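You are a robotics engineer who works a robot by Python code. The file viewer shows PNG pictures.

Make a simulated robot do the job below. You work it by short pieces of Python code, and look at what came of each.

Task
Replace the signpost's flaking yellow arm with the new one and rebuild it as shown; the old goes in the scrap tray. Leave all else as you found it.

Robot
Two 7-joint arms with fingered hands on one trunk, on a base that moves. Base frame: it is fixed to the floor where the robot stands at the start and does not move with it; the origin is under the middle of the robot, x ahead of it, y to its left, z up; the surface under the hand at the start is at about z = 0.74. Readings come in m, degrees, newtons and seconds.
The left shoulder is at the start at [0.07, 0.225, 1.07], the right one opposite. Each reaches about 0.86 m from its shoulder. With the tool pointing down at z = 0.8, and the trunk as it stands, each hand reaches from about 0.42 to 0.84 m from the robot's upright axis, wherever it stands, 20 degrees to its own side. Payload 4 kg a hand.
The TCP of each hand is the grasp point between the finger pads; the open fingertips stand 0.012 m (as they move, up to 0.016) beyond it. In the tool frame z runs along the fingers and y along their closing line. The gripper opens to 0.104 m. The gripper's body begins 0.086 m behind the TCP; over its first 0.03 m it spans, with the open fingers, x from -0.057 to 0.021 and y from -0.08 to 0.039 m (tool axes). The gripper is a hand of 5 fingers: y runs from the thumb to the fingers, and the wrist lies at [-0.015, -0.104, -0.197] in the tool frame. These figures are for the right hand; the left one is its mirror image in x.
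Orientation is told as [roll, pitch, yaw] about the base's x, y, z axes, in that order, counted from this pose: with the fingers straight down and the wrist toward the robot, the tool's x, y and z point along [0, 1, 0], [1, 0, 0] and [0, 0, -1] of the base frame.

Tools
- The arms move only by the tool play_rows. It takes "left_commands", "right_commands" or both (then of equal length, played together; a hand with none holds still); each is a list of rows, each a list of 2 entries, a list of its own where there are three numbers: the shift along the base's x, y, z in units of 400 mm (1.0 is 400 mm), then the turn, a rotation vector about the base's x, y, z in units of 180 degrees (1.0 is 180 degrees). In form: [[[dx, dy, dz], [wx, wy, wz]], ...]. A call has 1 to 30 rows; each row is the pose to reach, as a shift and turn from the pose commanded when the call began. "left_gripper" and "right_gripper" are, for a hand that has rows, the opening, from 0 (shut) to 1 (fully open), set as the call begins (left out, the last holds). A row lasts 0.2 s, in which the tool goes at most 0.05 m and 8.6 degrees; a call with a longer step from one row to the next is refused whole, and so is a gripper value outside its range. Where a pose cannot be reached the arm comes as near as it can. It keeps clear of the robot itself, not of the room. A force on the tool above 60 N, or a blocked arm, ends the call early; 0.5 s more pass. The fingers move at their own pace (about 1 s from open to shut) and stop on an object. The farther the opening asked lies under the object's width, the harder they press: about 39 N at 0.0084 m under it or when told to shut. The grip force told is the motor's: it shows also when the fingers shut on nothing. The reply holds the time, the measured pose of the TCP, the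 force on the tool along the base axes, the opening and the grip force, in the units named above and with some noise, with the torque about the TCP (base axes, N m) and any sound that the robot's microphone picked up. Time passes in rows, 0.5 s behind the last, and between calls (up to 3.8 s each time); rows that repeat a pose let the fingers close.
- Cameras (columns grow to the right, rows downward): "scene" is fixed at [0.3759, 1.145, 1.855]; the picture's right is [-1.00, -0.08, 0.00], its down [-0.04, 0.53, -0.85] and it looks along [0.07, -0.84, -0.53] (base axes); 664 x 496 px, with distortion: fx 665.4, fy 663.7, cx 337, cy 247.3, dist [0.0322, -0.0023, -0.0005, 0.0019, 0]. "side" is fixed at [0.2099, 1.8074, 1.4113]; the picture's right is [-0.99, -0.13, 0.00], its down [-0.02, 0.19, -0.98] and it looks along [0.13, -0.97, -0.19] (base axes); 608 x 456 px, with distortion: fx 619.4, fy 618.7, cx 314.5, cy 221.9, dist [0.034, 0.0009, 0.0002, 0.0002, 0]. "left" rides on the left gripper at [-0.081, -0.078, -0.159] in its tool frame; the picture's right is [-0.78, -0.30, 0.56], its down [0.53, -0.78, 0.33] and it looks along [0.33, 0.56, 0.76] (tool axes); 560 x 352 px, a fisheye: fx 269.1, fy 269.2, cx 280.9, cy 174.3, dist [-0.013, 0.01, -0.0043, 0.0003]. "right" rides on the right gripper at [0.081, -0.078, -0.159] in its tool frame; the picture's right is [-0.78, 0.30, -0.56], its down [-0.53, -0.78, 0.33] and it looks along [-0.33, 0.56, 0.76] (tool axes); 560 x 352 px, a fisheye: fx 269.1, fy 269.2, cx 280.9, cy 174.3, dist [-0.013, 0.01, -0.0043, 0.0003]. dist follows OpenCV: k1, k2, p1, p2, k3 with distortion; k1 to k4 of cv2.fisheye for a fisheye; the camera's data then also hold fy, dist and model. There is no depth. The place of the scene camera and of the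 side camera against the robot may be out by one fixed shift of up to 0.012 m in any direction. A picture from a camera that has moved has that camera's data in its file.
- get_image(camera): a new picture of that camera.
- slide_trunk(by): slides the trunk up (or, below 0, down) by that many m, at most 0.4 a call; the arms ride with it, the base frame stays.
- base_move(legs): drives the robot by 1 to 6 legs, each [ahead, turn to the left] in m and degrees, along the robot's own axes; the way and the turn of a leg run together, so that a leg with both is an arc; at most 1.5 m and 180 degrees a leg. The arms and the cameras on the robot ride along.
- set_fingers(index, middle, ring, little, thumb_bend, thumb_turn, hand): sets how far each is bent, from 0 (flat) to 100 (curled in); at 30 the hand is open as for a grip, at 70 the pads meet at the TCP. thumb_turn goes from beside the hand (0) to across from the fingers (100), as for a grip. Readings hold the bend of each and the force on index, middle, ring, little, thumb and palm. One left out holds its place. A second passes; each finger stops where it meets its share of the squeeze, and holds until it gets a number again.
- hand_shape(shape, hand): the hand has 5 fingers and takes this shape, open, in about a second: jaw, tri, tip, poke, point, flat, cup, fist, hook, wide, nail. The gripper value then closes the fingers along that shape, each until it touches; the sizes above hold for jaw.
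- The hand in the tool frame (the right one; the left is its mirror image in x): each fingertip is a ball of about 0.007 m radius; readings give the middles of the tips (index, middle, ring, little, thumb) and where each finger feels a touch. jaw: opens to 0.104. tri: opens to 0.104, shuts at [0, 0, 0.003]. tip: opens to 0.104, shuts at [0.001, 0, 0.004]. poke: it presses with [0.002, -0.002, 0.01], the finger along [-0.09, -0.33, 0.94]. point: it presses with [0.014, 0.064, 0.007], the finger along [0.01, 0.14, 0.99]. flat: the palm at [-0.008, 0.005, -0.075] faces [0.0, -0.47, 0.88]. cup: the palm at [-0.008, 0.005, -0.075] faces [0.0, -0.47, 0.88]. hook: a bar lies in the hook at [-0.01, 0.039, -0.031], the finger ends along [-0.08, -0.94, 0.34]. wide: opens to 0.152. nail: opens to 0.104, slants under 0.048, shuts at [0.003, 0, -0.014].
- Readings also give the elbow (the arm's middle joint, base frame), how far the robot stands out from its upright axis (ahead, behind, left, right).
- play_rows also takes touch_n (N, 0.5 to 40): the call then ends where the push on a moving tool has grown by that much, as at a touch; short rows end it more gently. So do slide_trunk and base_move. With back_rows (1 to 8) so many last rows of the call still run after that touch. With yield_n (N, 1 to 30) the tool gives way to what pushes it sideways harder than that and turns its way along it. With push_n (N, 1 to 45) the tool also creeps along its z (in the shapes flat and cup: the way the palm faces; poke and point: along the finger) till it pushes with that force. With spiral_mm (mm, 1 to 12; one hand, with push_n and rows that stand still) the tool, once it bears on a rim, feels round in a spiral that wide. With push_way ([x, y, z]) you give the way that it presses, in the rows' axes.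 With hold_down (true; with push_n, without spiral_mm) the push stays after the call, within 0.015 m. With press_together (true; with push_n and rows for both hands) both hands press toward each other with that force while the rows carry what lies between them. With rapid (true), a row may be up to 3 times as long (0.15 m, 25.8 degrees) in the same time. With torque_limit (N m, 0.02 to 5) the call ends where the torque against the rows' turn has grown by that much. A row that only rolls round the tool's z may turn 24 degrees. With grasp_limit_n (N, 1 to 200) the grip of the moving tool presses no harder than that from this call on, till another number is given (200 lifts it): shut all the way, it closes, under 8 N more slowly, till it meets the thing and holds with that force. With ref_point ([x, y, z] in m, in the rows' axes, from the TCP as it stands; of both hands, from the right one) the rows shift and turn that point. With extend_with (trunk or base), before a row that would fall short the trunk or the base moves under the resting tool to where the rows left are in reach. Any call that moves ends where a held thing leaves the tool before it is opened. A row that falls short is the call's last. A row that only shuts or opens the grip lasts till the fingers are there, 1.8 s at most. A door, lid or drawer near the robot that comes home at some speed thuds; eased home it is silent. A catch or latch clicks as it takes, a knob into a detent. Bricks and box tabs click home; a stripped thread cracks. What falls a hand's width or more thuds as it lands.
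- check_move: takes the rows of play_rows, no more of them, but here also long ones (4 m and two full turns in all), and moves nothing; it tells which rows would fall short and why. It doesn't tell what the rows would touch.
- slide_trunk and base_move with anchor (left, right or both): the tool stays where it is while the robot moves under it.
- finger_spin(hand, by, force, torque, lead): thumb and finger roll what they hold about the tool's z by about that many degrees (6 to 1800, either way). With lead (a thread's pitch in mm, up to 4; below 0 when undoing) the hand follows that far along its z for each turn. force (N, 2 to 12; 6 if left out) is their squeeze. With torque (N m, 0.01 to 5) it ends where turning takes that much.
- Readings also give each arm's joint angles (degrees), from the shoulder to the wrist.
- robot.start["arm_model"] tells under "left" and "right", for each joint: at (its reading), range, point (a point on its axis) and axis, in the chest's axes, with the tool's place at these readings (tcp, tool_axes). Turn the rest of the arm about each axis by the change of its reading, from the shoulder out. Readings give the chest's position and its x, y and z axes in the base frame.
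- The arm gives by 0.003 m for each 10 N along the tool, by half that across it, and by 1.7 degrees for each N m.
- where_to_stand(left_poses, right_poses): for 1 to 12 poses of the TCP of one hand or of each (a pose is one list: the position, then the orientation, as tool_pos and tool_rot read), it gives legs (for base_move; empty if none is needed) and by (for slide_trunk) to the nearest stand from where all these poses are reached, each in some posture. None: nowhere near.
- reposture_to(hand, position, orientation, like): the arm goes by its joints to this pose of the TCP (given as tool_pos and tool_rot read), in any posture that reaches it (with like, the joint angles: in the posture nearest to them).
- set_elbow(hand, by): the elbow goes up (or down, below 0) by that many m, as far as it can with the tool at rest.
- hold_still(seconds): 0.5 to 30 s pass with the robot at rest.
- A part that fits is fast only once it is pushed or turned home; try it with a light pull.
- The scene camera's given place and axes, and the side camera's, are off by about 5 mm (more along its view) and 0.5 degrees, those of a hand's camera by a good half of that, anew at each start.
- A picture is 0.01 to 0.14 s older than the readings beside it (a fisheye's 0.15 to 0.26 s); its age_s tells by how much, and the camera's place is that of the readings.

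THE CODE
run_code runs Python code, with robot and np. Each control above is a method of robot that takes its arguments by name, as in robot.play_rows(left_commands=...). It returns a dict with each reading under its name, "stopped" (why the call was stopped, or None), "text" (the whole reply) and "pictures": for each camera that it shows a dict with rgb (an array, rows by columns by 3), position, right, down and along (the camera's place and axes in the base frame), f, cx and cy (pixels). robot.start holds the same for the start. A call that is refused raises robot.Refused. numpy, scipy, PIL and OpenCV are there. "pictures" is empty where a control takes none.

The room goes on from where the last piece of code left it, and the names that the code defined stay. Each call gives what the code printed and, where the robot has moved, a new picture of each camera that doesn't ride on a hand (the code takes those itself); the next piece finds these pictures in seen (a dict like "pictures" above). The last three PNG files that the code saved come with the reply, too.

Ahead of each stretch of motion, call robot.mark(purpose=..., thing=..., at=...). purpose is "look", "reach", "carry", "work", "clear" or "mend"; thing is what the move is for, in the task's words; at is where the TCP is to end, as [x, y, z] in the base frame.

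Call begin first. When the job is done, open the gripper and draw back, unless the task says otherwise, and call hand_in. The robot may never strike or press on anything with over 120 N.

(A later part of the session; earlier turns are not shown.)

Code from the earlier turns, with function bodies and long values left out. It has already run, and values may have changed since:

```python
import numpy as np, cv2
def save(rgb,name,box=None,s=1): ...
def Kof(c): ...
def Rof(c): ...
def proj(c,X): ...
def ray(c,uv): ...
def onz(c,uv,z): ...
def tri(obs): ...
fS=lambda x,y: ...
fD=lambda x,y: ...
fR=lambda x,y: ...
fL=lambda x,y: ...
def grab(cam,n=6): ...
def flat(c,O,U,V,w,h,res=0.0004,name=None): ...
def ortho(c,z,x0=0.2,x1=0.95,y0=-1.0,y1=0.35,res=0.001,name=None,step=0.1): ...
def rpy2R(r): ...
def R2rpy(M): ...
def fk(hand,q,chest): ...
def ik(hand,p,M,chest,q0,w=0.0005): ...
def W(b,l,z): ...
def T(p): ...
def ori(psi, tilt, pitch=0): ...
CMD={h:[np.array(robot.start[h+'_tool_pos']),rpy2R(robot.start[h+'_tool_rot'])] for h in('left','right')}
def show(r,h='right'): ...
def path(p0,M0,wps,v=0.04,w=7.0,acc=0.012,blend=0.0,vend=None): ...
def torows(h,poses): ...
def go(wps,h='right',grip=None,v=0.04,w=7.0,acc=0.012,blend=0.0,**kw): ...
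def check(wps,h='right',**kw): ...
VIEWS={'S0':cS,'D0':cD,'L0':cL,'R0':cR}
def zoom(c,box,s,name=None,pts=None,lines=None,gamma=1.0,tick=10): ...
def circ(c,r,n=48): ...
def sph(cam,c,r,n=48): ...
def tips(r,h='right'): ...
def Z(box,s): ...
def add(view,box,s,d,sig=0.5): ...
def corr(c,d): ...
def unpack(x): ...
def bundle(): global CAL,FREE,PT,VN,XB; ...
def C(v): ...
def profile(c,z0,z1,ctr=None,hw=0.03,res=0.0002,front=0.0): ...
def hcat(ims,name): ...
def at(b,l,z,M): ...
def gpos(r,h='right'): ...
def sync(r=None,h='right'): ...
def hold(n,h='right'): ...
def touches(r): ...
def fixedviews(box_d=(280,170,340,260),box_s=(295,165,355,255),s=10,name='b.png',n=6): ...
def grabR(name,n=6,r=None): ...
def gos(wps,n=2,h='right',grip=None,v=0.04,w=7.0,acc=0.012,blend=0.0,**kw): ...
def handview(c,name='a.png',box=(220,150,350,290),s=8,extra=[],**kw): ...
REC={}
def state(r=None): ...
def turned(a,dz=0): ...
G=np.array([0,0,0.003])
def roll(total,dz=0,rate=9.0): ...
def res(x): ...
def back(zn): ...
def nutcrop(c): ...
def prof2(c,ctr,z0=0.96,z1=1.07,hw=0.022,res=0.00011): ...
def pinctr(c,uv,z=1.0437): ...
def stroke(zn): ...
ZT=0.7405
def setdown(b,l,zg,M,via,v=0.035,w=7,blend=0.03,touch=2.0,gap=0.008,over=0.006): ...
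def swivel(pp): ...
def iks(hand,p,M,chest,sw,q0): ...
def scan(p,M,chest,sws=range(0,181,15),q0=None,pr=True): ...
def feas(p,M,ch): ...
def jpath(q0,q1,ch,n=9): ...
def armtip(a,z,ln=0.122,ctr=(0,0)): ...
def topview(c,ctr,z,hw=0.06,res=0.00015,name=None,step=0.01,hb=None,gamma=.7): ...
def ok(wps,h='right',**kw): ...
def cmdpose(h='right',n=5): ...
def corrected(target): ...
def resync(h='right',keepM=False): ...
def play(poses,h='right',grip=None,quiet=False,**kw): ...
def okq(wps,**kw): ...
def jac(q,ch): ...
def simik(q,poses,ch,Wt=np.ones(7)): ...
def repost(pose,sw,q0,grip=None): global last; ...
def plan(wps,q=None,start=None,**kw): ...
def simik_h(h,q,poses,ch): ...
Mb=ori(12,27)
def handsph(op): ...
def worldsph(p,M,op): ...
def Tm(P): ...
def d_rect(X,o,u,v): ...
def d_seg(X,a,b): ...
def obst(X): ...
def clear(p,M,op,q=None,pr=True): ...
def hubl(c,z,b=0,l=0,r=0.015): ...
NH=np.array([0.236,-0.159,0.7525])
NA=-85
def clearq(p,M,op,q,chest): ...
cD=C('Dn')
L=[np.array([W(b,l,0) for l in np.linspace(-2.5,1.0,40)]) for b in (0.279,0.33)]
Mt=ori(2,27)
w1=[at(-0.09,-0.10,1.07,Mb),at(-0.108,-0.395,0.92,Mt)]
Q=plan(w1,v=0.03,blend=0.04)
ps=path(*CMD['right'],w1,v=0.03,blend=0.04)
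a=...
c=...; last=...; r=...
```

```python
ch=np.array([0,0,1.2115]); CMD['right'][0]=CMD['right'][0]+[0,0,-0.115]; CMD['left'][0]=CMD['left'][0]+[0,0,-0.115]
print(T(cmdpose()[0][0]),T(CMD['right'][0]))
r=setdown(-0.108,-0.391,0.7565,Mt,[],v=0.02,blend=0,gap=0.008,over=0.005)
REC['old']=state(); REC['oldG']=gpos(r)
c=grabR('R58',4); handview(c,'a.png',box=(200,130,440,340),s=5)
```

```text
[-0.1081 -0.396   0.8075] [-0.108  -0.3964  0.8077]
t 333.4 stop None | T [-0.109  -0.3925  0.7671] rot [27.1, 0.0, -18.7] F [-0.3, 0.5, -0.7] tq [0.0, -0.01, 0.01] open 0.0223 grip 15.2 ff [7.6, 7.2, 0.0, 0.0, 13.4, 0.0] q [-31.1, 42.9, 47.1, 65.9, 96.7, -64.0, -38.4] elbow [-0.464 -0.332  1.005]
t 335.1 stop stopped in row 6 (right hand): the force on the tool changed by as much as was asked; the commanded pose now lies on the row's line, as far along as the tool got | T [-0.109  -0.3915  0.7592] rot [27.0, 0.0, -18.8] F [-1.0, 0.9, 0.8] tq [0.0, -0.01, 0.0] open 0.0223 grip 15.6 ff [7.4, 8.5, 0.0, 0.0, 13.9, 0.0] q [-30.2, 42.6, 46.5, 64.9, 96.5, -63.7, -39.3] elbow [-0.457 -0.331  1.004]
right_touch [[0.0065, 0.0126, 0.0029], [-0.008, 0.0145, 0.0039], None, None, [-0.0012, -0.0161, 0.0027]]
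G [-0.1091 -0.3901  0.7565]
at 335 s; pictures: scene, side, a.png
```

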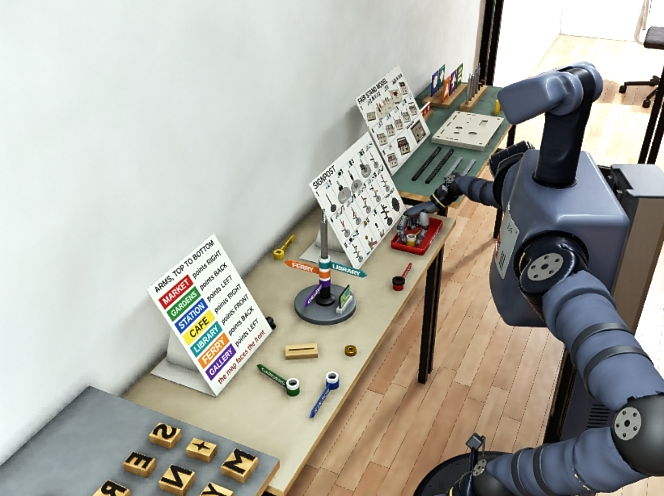

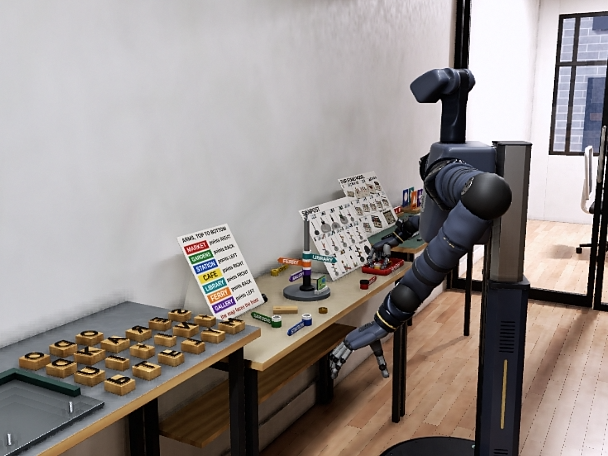

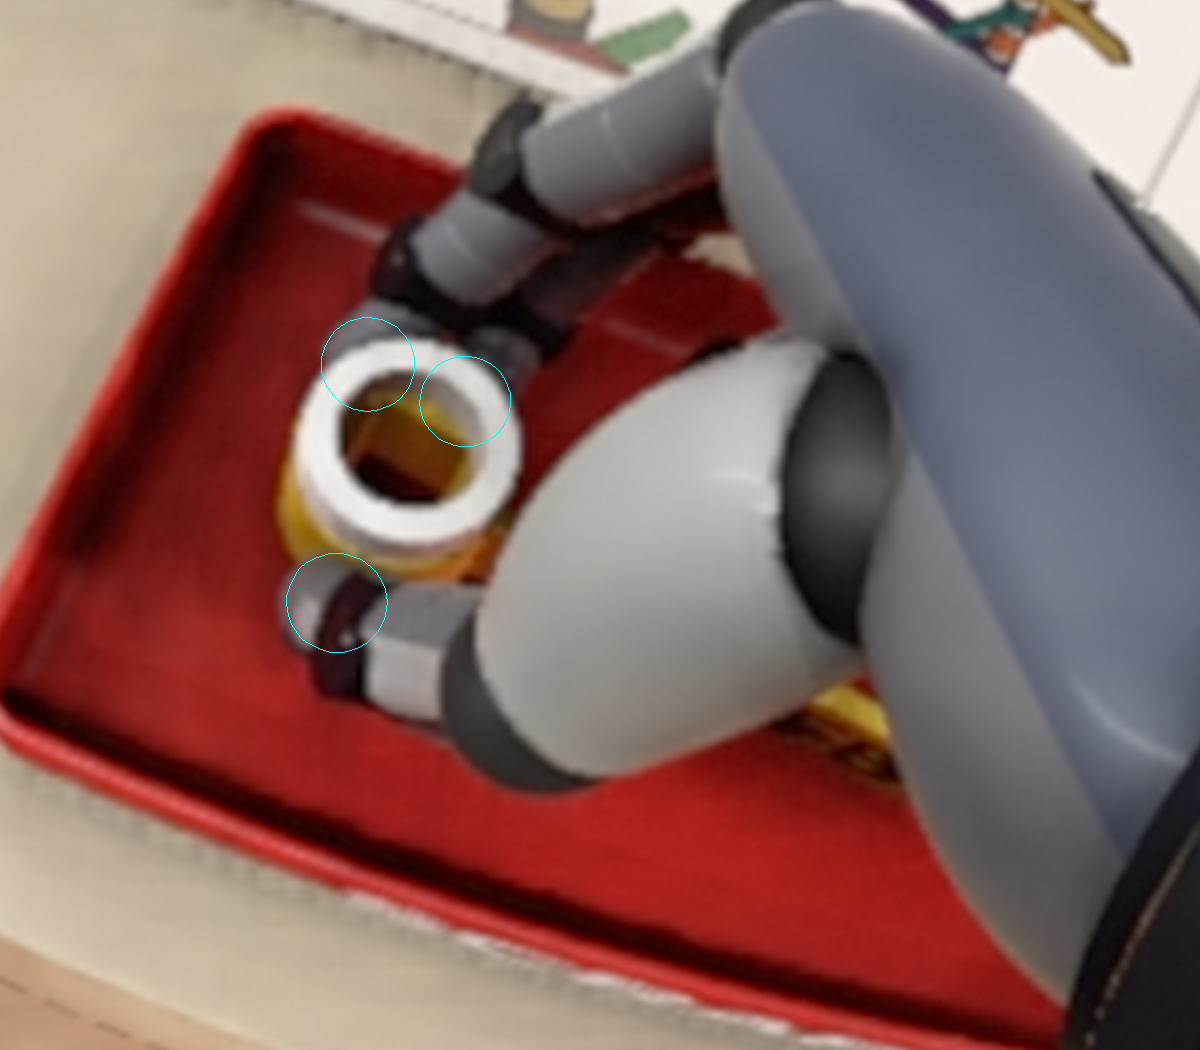

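```python
Mc=ori(-20,-5,-9); g=gpos(last)
def report(wps,op,start=None,q=None,thr=0.03,**kw):
    Q=plan(wps,q=q,start=start,**kw); ps=path(*(start or CMD['right']),wps,**kw)
    for p,qq in zip(ps,Q):
        c=clearq(*p,op,qq,ch); print(T(p[0]+p[1]@G).round(3),qq.round().astype(int),{k:v for k,v in c.items() if v[0]<thr})
    return Q
w2=[at(g[0],g[1],0.80,Mt)+(0.025,),at(-0.08,-0.17,0.93,ori(-10,10,-4)),at(0.06,-0.12,0.95,ori(-15,0,-9)),at(0.19,-0.14,0.91,Mc),at(0.222,-0.155,0.81,Mc)]
Q=report(w2,0.042,blend=0.04,thr=0.04)
Q2=report([at(0.233,-0.159,0.78,Mc),at(0.233,-0.159,0.753,Mc)],0.04,start=w2[-1][:2],q=Q[-1],v=0.015,thr=0.04)
```

```text
rows 21 margin [ 20.  61.  95.  12.  68.  32. 110.] q2max 63.0 end [ 40.  38. -27.  55.   9. -56.  49.] maxstep 16.0 err 0.0 sw -50
[-0.109 -0.39   0.769] [-32  43  48  67  96 -64 -37] {}
[-0.108 -0.385  0.788] [-35  43  49  72  96 -64 -33] {}
[-0.107 -0.373  0.807] [-38  42  51  79  94 -62 -27] {}
[-0.103 -0.345  0.826] [-42  41  52  90  88 -58 -17] {}
[-0.099 -0.313  0.846] [-44  40  51 101  80 -55  -5] {}
[-0.094 -0.28   0.865] [-46  40  50 111  70 -55   8] {}
[-0.09  -0.247  0.884] [-45  41  49 119  60 -57  21] {}
[-0.086 -0.214  0.904] [-42  42  45 126  50 -62  32] {}
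[-0.078 -0.184  0.922] [-38  46  40 131  42 -69  43] {}
[-0.056 -0.162  0.933] [-30  52  32 132  36 -74  51] {}
[-0.021 -0.149  0.938] [-19  59  20 128  32 -77  58] {}
[ 0.015 -0.136  0.944] [ -4  63   4 122  29 -79  62] {}
[ 0.051 -0.126  0.946] [ 11  60  -8 116  25 -83  60] {'sheet': (0.0292, 9)}
[ 0.087 -0.125  0.941] [ 20  56 -15 108  22 -83  57] {'post': (0.0273, 30), 'sheet': (0.0202, 9)}
[ 0.123 -0.13   0.93 ] [ 27  52 -19  98  19 -81  54] {'post': (0.0336, 30), 'sheet': (0.0077, 19)}
[ 0.159 -0.135  0.919] [ 33  48 -22  88  16 -78  51] {'sheet': (0.0016, 18)}
[ 0.187 -0.141  0.899] [ 37  45 -24  78  13 -74  49] {'wall': (0.0399, 2), 'sheet': (0.0092, 21)}
[ 0.203 -0.146  0.868] [ 39  42 -26  70  11 -68  49] {'wall': (0.0238, 2), 'sheet': (0.019, 22)}
[ 0.213 -0.151  0.838] [ 39  40 -26  63  10 -62  49] {'wall': (0.0142, 2), 'sheet': (0.0179, 23)}
[ 0.219 -0.154  0.819] [ 40  39 -27  58   9 -58  49] {'wall': (0.0081, 2), 'sheet': (0.0172, 23)}
[ 0.222 -0.155  0.81 ] [ 40  38 -27  55   9 -56  49] {'wall': (0.0052, 2), 'sheet': (0.0183, 23)}
rows 5 margin [107.  55. 118.  36. 156.  61. 122.] q2max 37.0 end [ 44.  32. -29.  38.   5. -44.  50.] maxstep 5.0 err 0.0 sw -49
[ 0.225 -0.156  0.801] [ 41  37 -28  52   8 -54  49] {'wall': (0.0027, 2), 'sheet': (0.0206, 23), 'new': (0.0347, 7)}
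[ 0.23  -0.158  0.788] [ 42  35 -28  48   7 -51  49] {'wall': (-0.0019, 2), 'sheet': (0.0242, 39), 'new': (0.0243, 7)}
[ 0.233 -0.159  0.775] [ 43  34 -29  43   7 -48  49] {'wall': (-0.0048, 2), 'sheet': (0.0223, 39), 'new': (0.0152, 7)}
[ 0.233 -0.159  0.761] [ 44  33 -29  40   6 -46  50] {'wall': (-0.0048, 2), 'sheet': (0.0225, 39), 'orange': (0.0397, 30), 'new': (0.0083, 7)}
[ 0.233 -0.159  0.753] [ 44  32 -29  38   5 -44  50] {'wall': (-0.0048, 2), 'sheet': (0.0224, 38), 'orange': (0.0342, 30), 'new': (0.0079, 7)}
at 335 s; pictures: none, as the robot has not moved
```

```python
Mc=ori(-22,-7,-9)
qs=Q[8]; st=path(*CMD['right'],w2,blend=0.04)[8]
def score(w):
    ps=path(*st,w,blend=0.03,acc=0.1,v=0.03); Qq=simik(qs,ps,ch); m=1
    for p,qq in zip(ps,Qq):
        c=clearq(*p,0.042,qq,ch); c.pop('new'); wv=c.pop('wall')[0]; m=min(m,wv+0.02,*[v[0] for v in c.values()])
    return m
def mk(x): return [at(0.05,x[0],x[1],ori(x[2],x[3],x[4])),at(0.15,x[5],x[6],ori(x[7],x[8],x[9])),at(0.205,x[10],0.88,ori(x[11],x[12],-9)),at(0.22,-0.152,0.81,Mc)]
x=np.array([-0.10,0.97,-15,0,-9,-0.10,0.96,-20,-3,-9,-0.13,-22,-6.]); sc=np.array([.01,.01,3,3,3,.01,.01,3,3,3,.008,3,3])
best=score(mk(x)); print(best); rng=np.random.default_rng(0)
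import time; t0=time.time()
while time.time()-t0<40:
    y=x+sc*rng.normal(size=len(x))*(rng.random(len(x))<0.4); 
    if max(y[1],y[6])>0.99: continue
    s=score(mk(y))
    if s>best: best,x=s,y
print(best,x.round(3))
w2=[at(g[0],g[1],0.80,Mt)+(0.025,),at(-0.08,-0.17,0.93,ori(-10,10,-4))]+mk(x)
Q=report(w2,0.042,blend=0.03,thr=0.04)
```

```text
0.0245
0.027 [ -0.099   0.97  -13.079   0.     -9.     -0.096   0.96  -17.159  -5.111
  -9.     -0.13  -22.    -12.975]
rows 22 margin [ 20.  61.  95.  11.  68.  26. 109.] q2max 65.0 end [ 42.  38. -32.  55.   7. -59.  53.] maxstep 17.0 err 0.0 sw -53
[-0.109 -0.39   0.769] [-32  43  48  67  96 -64 -37] {}
[-0.109 -0.387  0.789] [-35  43  50  72  96 -64 -33] {}
[-0.107 -0.375  0.808] [-38  42  51  79  94 -62 -28] {}
[-0.103 -0.345  0.826] [-42  41  52  90  88 -58 -17] {}
[-0.099 -0.313  0.846] [-44  40  51 101  80 -55  -5] {}
[-0.094 -0.28   0.865] [-46  40  50 111  70 -54   8] {}
[-0.09  -0.247  0.884] [-45  41  49 119  60 -57  21] {}
[-0.086 -0.214  0.904] [-42  42  45 126  50 -62  32] {}
[-0.08  -0.182  0.923] [-38  46  40 132  42 -69  43] {}
[-0.059 -0.159  0.936] [-30  52  32 133  36 -75  51] {}
[-0.026 -0.141  0.946] [-19  60  20 129  33 -78  59] {}
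[ 0.006 -0.123  0.956] [ -3  65   3 125  31 -81  63] {}
[ 0.039 -0.106  0.966] [ 15  61 -11 120  27 -86  61] {}
[ 0.075 -0.098  0.967] [ 25  56 -18 112  23 -89  57] {}
[ 0.113 -0.097  0.964] [ 33  51 -22 102  20 -88  54] {}
[ 0.147 -0.099  0.954] [ 39  47 -26  92  16 -86  51] {'sheet': (0.0346, 15)}
[ 0.171 -0.109  0.929] [ 41  44 -29  83  12 -83  51] {'sheet': (0.0305, 15)}
[ 0.192 -0.122  0.899] [ 44  41 -31  74   9 -79  50] {'post': (0.0381, 38), 'wall': (0.0348, 2), 'sheet': (0.0387, 21)}
[ 0.207 -0.134  0.867] [ 44  39 -33  65   7 -73  51] {'wall': (0.0194, 2)}
[ 0.214 -0.143  0.838] [ 43  38 -32  60   7 -66  52] {'wall': (0.0127, 2), 'sheet': (0.0398, 23)}
[ 0.218 -0.149  0.819] [ 42  38 -32  56   7 -62  53] {'wall': (0.0088, 2), 'sheet': (0.0318, 23)}
[ 0.22  -0.152  0.81 ] [ 42  38 -32  55   7 -59  53] {'wall': (0.007, 2), 'sheet': (0.029, 23)}
at 335 s; pictures: none, as the robot has not moved
```

```python
wA=w2[:4]
assert ok(w2,blend=0.03)
robot.mark(purpose='clear',thing='old yellow arm',at=W(g[0],g[1],0.80).tolist())
r=play([(CMD['right'][0]+[0,0,0.0005],CMD['right'][1])]*2,grip=0.40)
grabR('R59',4)
robot.mark(purpose='reach',thing='new yellow arm',at=W(0.233,-0.159,0.755).tolist())
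r=gos(wA,n=1,blend=0.03); print(gpos(r))
c=grabR('R60')
def newl(h=None,a=None):
    h=NH if h is None else h; a=NA if a is None else a
    return [circ(W(h[0],h[1],ZT),.015),circ(W(h[0],h[1],ZT+.02),.015),np.linspace(W(h[0],h[1],ZT+.02),armtip(a,ZT+.02,ctr=h[:2]),8),np.array([W(0.279,l,ZT) for l in np.linspace(-0.4,0.1,20)])]
zoom(c,(120,60,480,352),3,'a.png',gamma=0.8,lines=newl())
fixedviews(box_d=(250,160,400,300),box_s=(260,140,410,280),s=4.5)
```

```text
t 336.8 stop None | T [-0.109  -0.3919  0.7597] rot [27.0, -0.1, -18.8] F [0.2, 0.1, 0.4] tq [-0.02, 0.0, 0.03] open 0.0434 grip 0.1 ff [0.0, 0.4, 0.0, 0.0, 0.1, 0.0] q [-30.4, 42.6, 46.6, 65.0, 96.5, -63.8, -39.2] elbow [-0.46  -0.328  1.002]
t 340.7 stop None | T [ 0.152  -0.0957  0.9647] rot [-5.1, -8.9, -38.1] F [0.9, -0.4, -0.1] tq [-0.03, 0.03, 0.0] open 0.041 grip 0.1 ff [0.1, 0.0, 0.1, 0.0, 0.0, 0.0] q [39.5, 46.3, -24.9, 91.8, 15.8, -87.0, 49.8] elbow [-0.208 -0.235  1.042]
[ 0.1524 -0.0961  0.9617]
at 341 s; pictures: scene, side, a.png, b.png
```

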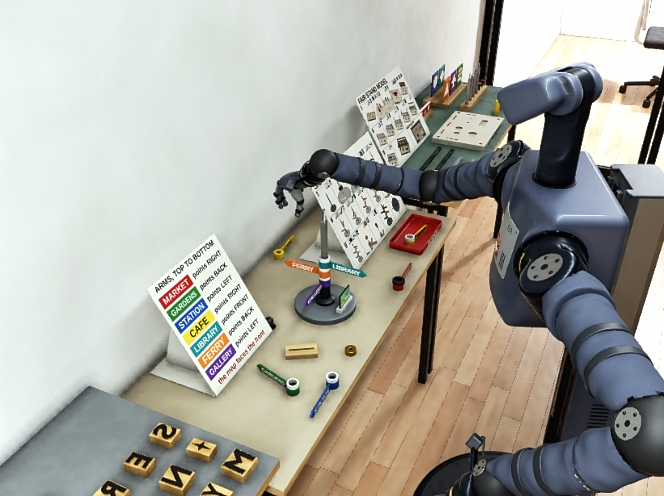

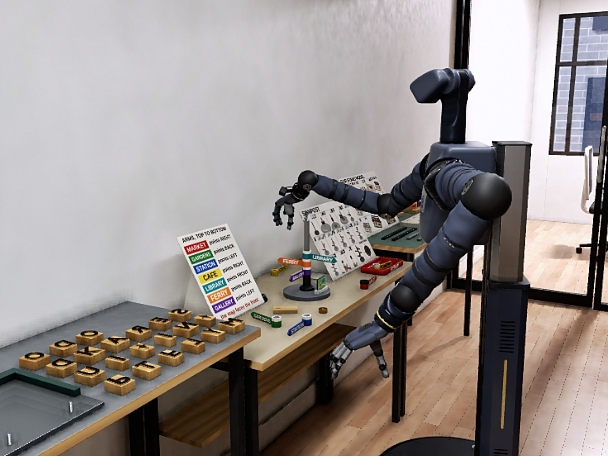

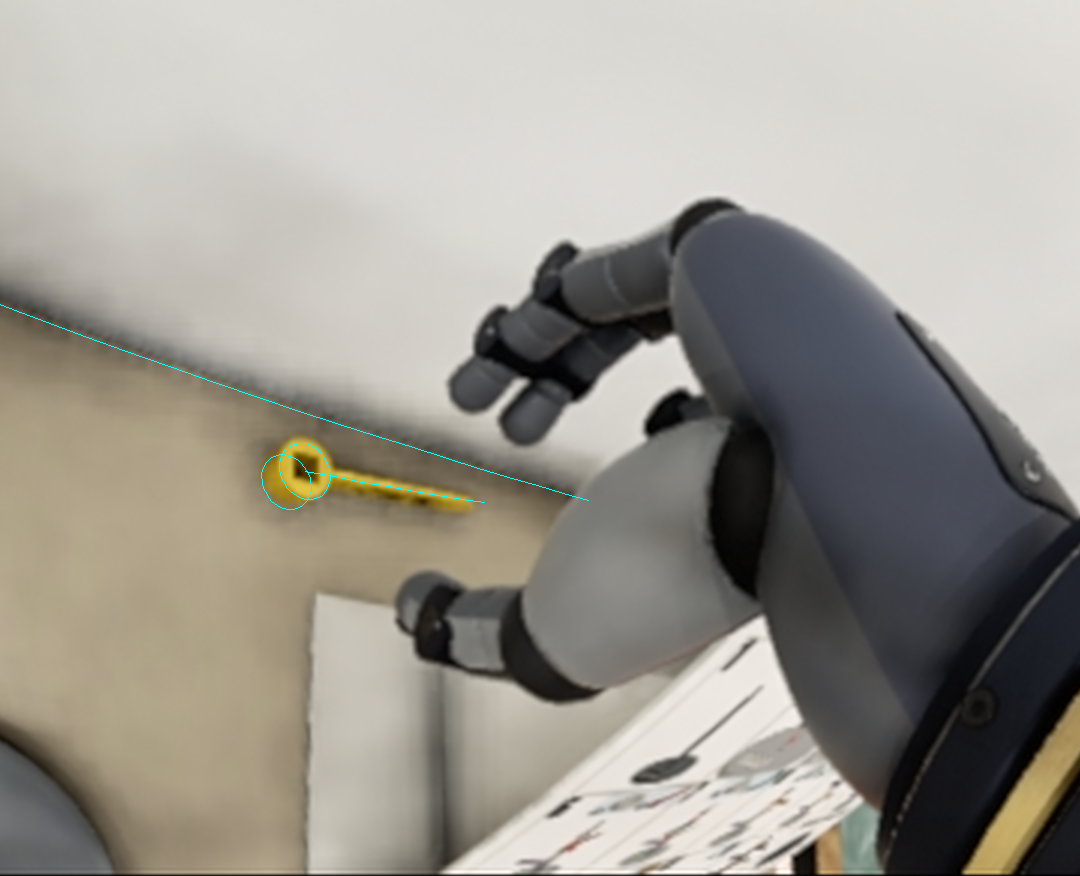

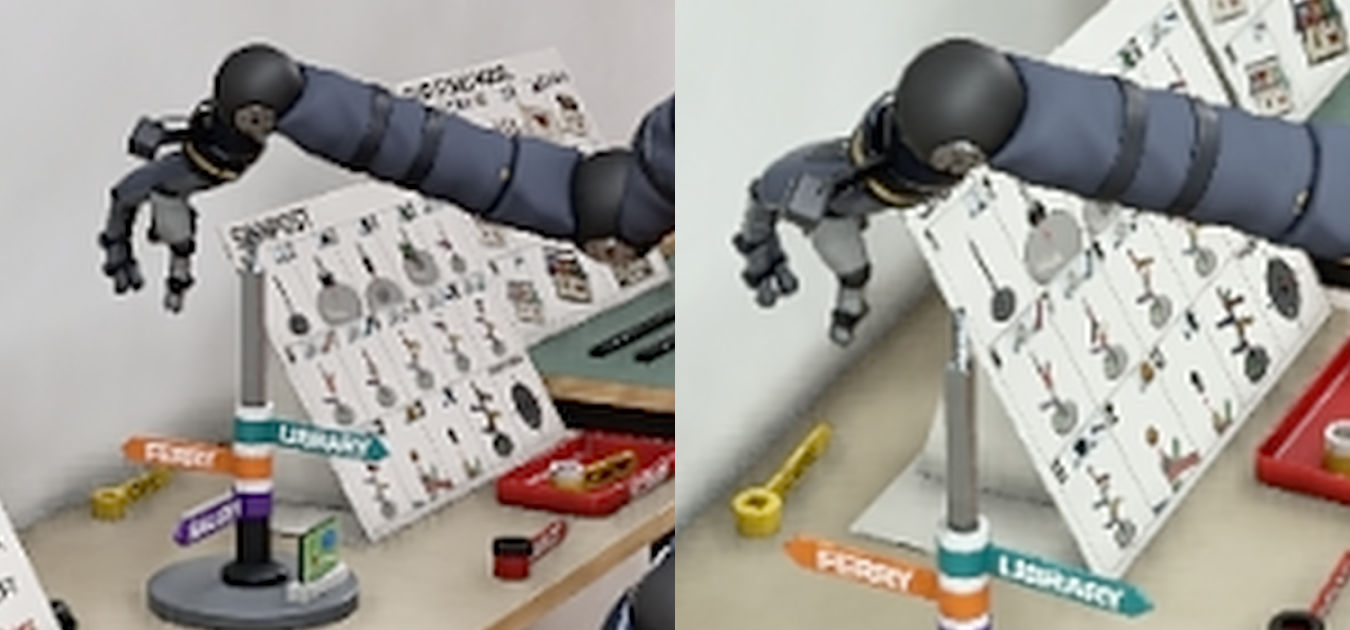

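```python
wB=w2[4:]
Q=report(wB,0.042,blend=0.03,v=0.03,thr=0.04)
r=gos(wB,n=1,blend=0.03,v=0.03); print(gpos(r))
c=grabR('R61')
handview(c,'a.png',box=(200,130,380,290),s=6,extra=newl())
fixedviews(box_d=(255,180,375,300),box_s=(260,160,380,280),s=6)
```

```text
rows 8 margin [106.  60. 116.  53. 150.  29. 120.] q2max 46.0 end [ 42.  37. -30.  55.   7. -59.  52.] maxstep 8.0 err 0.0 sw -52
[ 0.156 -0.1    0.951] [ 40  46 -26  90  14 -86  50] {'sheet': (0.0329, 15)}
[ 0.168 -0.107  0.934] [ 41  44 -27  85  12 -84  50] {'sheet': (0.0299, 15)}
[ 0.183 -0.117  0.912] [ 42  42 -29  78   9 -81  50] {'sheet': (0.0376, 18)}
[ 0.198 -0.126  0.889] [ 44  40 -31  70   7 -78  50] {'post': (0.0378, 38), 'wall': (0.0286, 2)}
[ 0.208 -0.135  0.864] [ 44  38 -31  64   6 -73  51] {'wall': (0.0185, 2)}
[ 0.214 -0.143  0.838] [ 43  38 -31  60   6 -66  52] {'wall': (0.0126, 2), 'sheet': (0.0397, 23)}
[ 0.218 -0.149  0.819] [ 42  37 -31  56   7 -62  52] {'wall': (0.0088, 2), 'sheet': (0.0318, 23)}
[ 0.22  -0.152  0.81 ] [ 42  37 -30  55   7 -59  52] {'wall': (0.007, 2), 'sheet': (0.029, 23)}
t 342.7 stop None | T [ 0.2186 -0.1502  0.8125] rot [-7.0, -9.2, -43.2] F [-0.3, 0.4, 0.9] tq [-0.02, 0.01, -0.02] open 0.041 grip 0.0 ff [0.0, 0.0, 0.0, 0.0, 0.1, 0.1] q [41.5, 36.6, -29.0, 55.2, 5.5, -60.0, 52.2] elbow [-0.195 -0.181  1.02 ]
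[ 0.2189 -0.1507  0.8096]
at 343 s; pictures: scene, side, a.png, b.png
```

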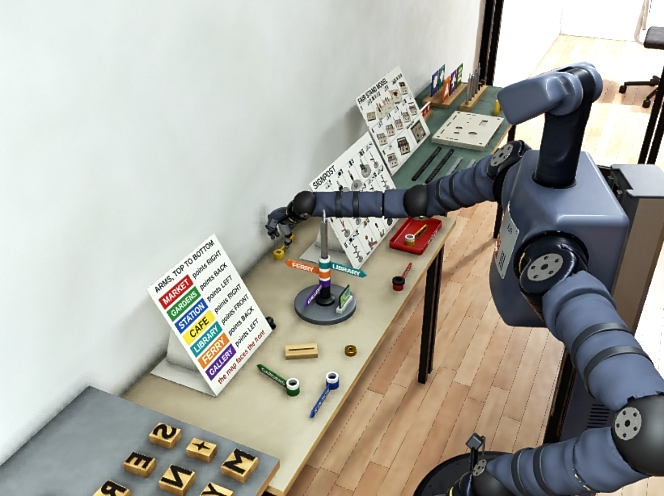

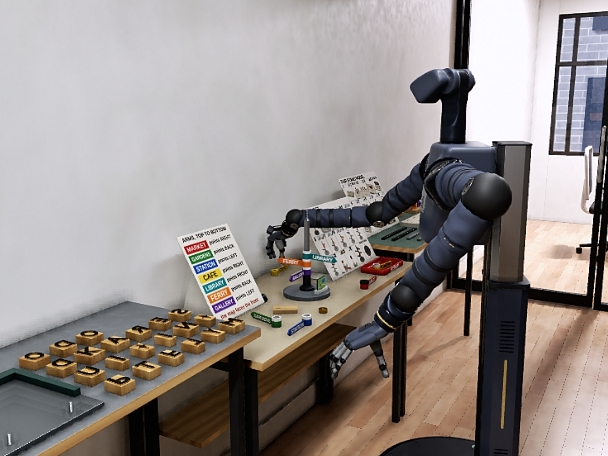

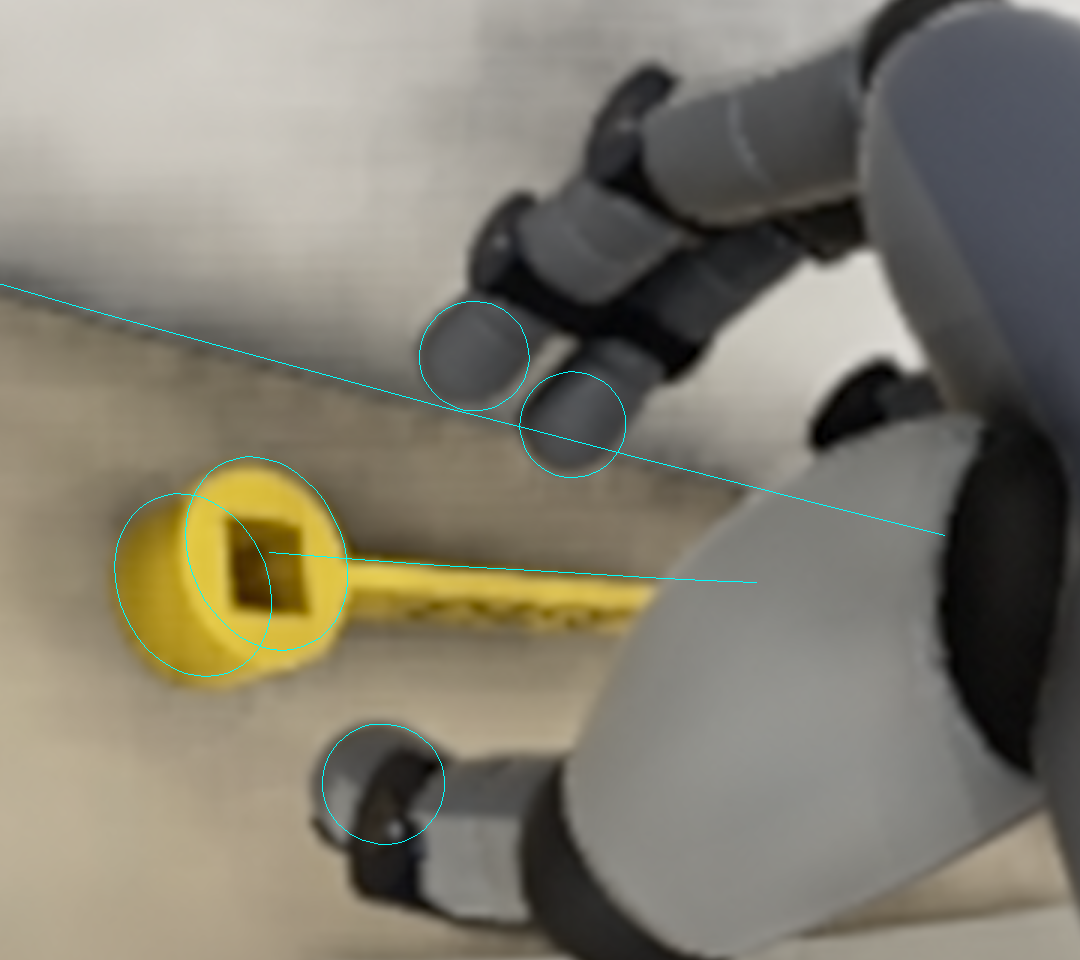

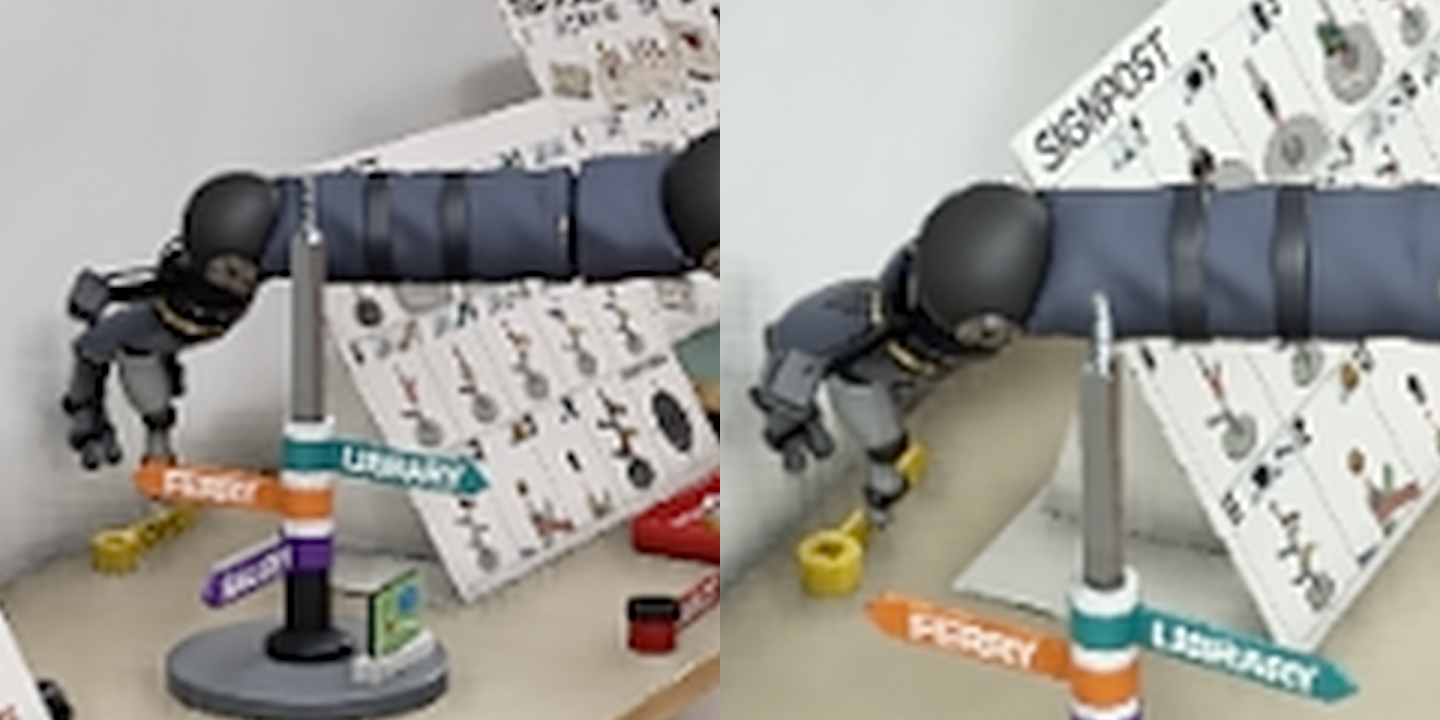

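```python
def px(box,s,x,y): return (box[0]+(x+0.5)/s-0.5,box[1]+(y+0.5)/s-0.5)
bx=(200,130,380,290)
h=T(onz(c,px(bx,6,266,567),ZT+0.02)); t=T(onz(c,px(bx,6,640,596),ZT+0.02)); print(h,t,np.degrees(np.arctan2(*(t-h)[1::-1])))
print([T(onz(c,px(bx,6,*u),ZT+0.02)).round(4) for u in [(226,517),(302,524),(309,615),(232,609)]])
NH=np.r_[h[:2],0.7535]; NA=np.degrees(np.arctan2(*(t-h)[1::-1]))
u=np.array([np.cos(np.radians(-22)),np.sin(np.radians(-22))]); gt=NH[:2]-0.002*u
wC=[at(gt[0],gt[1],0.778,Mc)]
r=go(wC,v=0.015,acc=0.008,grip=0.385); print(gpos(r),gt)
c=grabR('R62')
handview(c,'a.png',box=(200,130,380,290),s=6,extra=newl())
fixedviews(box_d=(255,220,325,290),box_s=(255,195,325,265),s=10)
```

```text
[ 0.2339 -0.1578  0.7605] [ 0.2401 -0.2426  0.7605] -85.84201039611665
[array([ 0.2406, -0.1508,  0.7605]), array([ 0.2419, -0.165 ,  0.7605]), array([ 0.2275, -0.1654,  0.7605]), array([ 0.2265, -0.1513,  0.7605])]
t 343.9 stop None | T [ 0.2309 -0.1559  0.7816] rot [-7.0, -9.2, -43.2] F [1.1, 0.5, 0.3] tq [0.03, -0.03, 0.0] open 0.0396 grip 0.0 ff [0.2, 0.2, 0.0, 0.1, 0.1, 0.0] q [44.2, 33.2, -29.8, 43.6, 3.6, -52.0, 52.1] elbow [-0.187 -0.162  1.021]
[ 0.2312 -0.1564  0.7787] [ 0.2321 -0.157 ]
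at 344 s; pictures: scene, side, a.png, b.png
```

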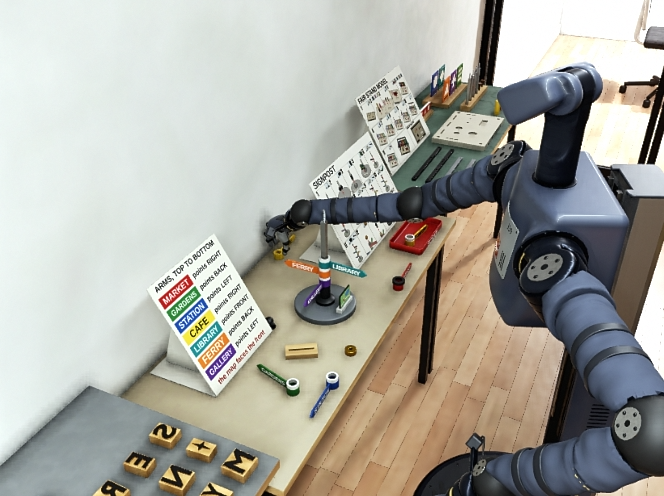

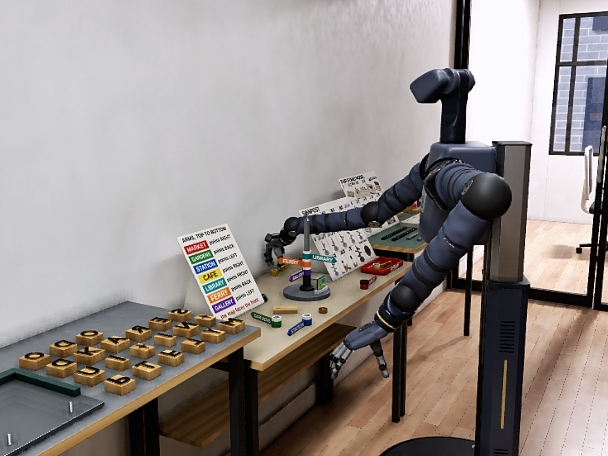

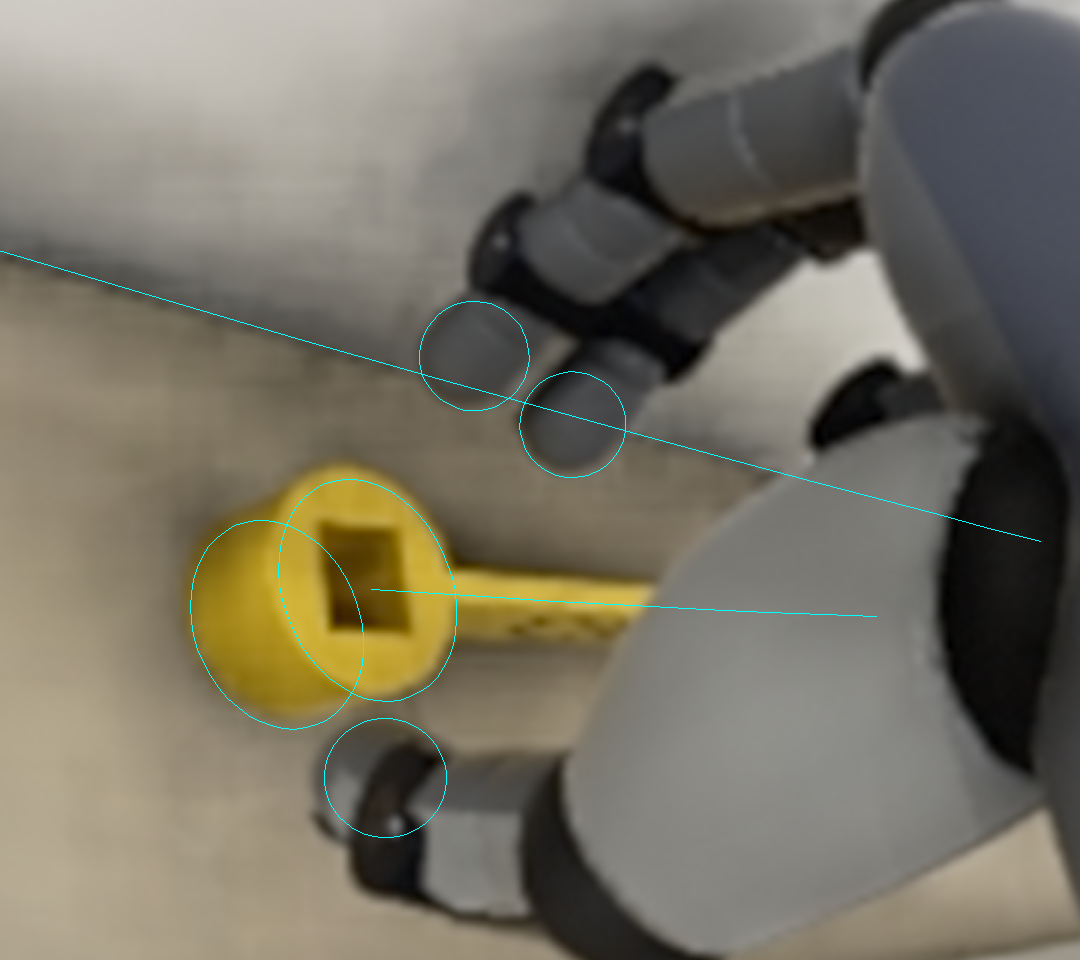

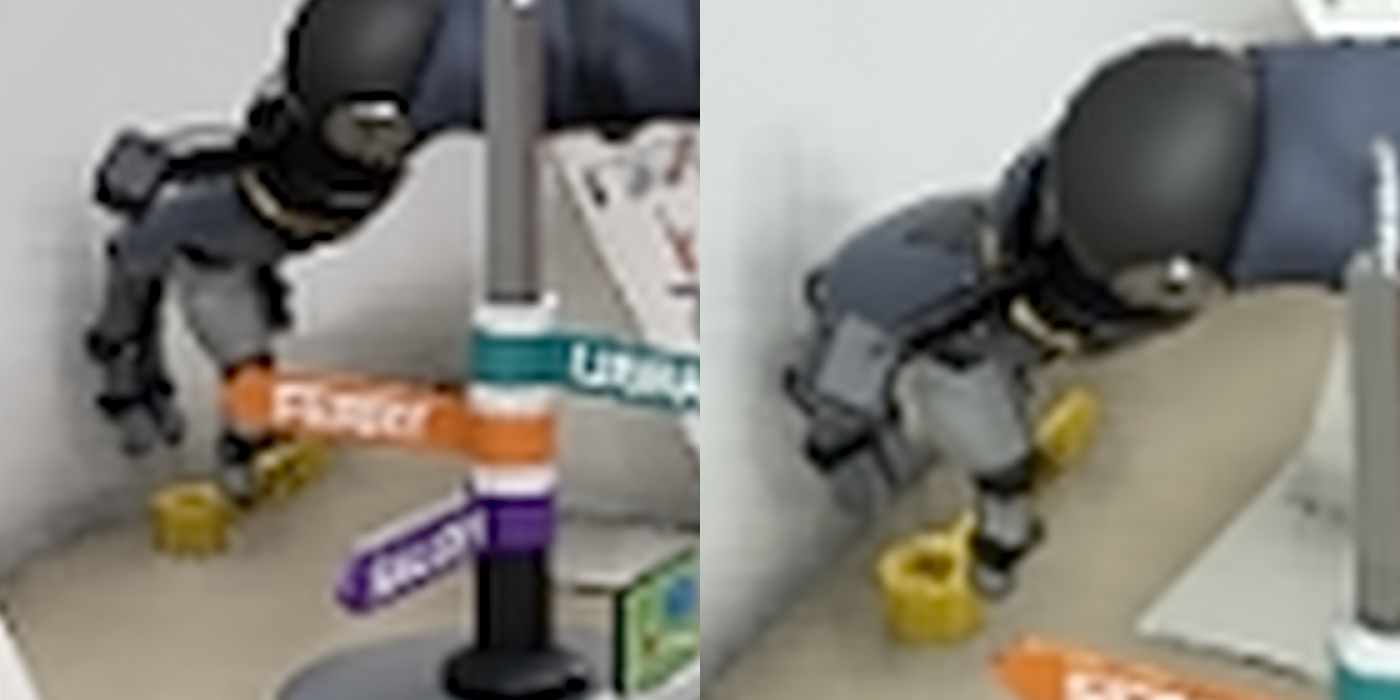

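```python
r=go([at(0.2335,-0.1572,0.7535,Mc)],v=0.005,acc=0.004,touch_n=3); touches(r); print(gpos(r))
if not r['stopped']:
    r=play(hold(4),grip=0.0,grasp_limit_n=15); touches(r); print(r['right_fingertips'])
c=grabR('R63',4)
handview(c,'a.png',box=(200,130,380,290),s=6,extra=newl())
fixedviews(box_d=(255,220,325,290),box_s=(255,195,325,265),s=10)
```

```text
t 345.4 stop None | T [ 0.2338 -0.1574  0.7569] rot [-7.1, -9.3, -43.2] F [-0.2, 0.0, 1.7] tq [0.05, 0.06, 0.0] open 0.0396 grip 0.0 ff [0.0, 0.1, 0.1, 0.1, 2.3, 0.1] q [45.7, 30.6, -30.4, 35.9, 1.6, -46.6, 53.4] elbow [-0.184 -0.145  1.018]
right_touch [None, None, None, None, [0.0041, -0.0318, 0.0122]]
[ 0.2341 -0.1579  0.754 ]
t 347.1 stop None | T [ 0.2318 -0.1556  0.7568] rot [-7.2, -9.2, -43.3] F [0.0, -0.6, 0.4] tq [0.02, 0.05, 0.03] open 0.0213 grip 12.0 ff [4.7, 6.5, 0.1, 0.0, 10.9, 0.0] q [45.7, 30.5, -30.4, 35.8, 1.6, -46.6, 53.4] elbow [-0.184 -0.145  1.018]
right_touch [[0.0071, 0.0115, 0.0041], [-0.0059, 0.0145, 0.0031], None, None, [0.0005, -0.0161, 0.0044]]
[[0.0083, 0.0159, 0.0035], [-0.0081, 0.0184, 0.0042], [-0.0247, -0.0068, -0.0615], [-0.0363, -0.0077, -0.0667], [0.0006, -0.0214, 0.0029]]
at 347 s; pictures: scene, side, a.png, b.png
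```

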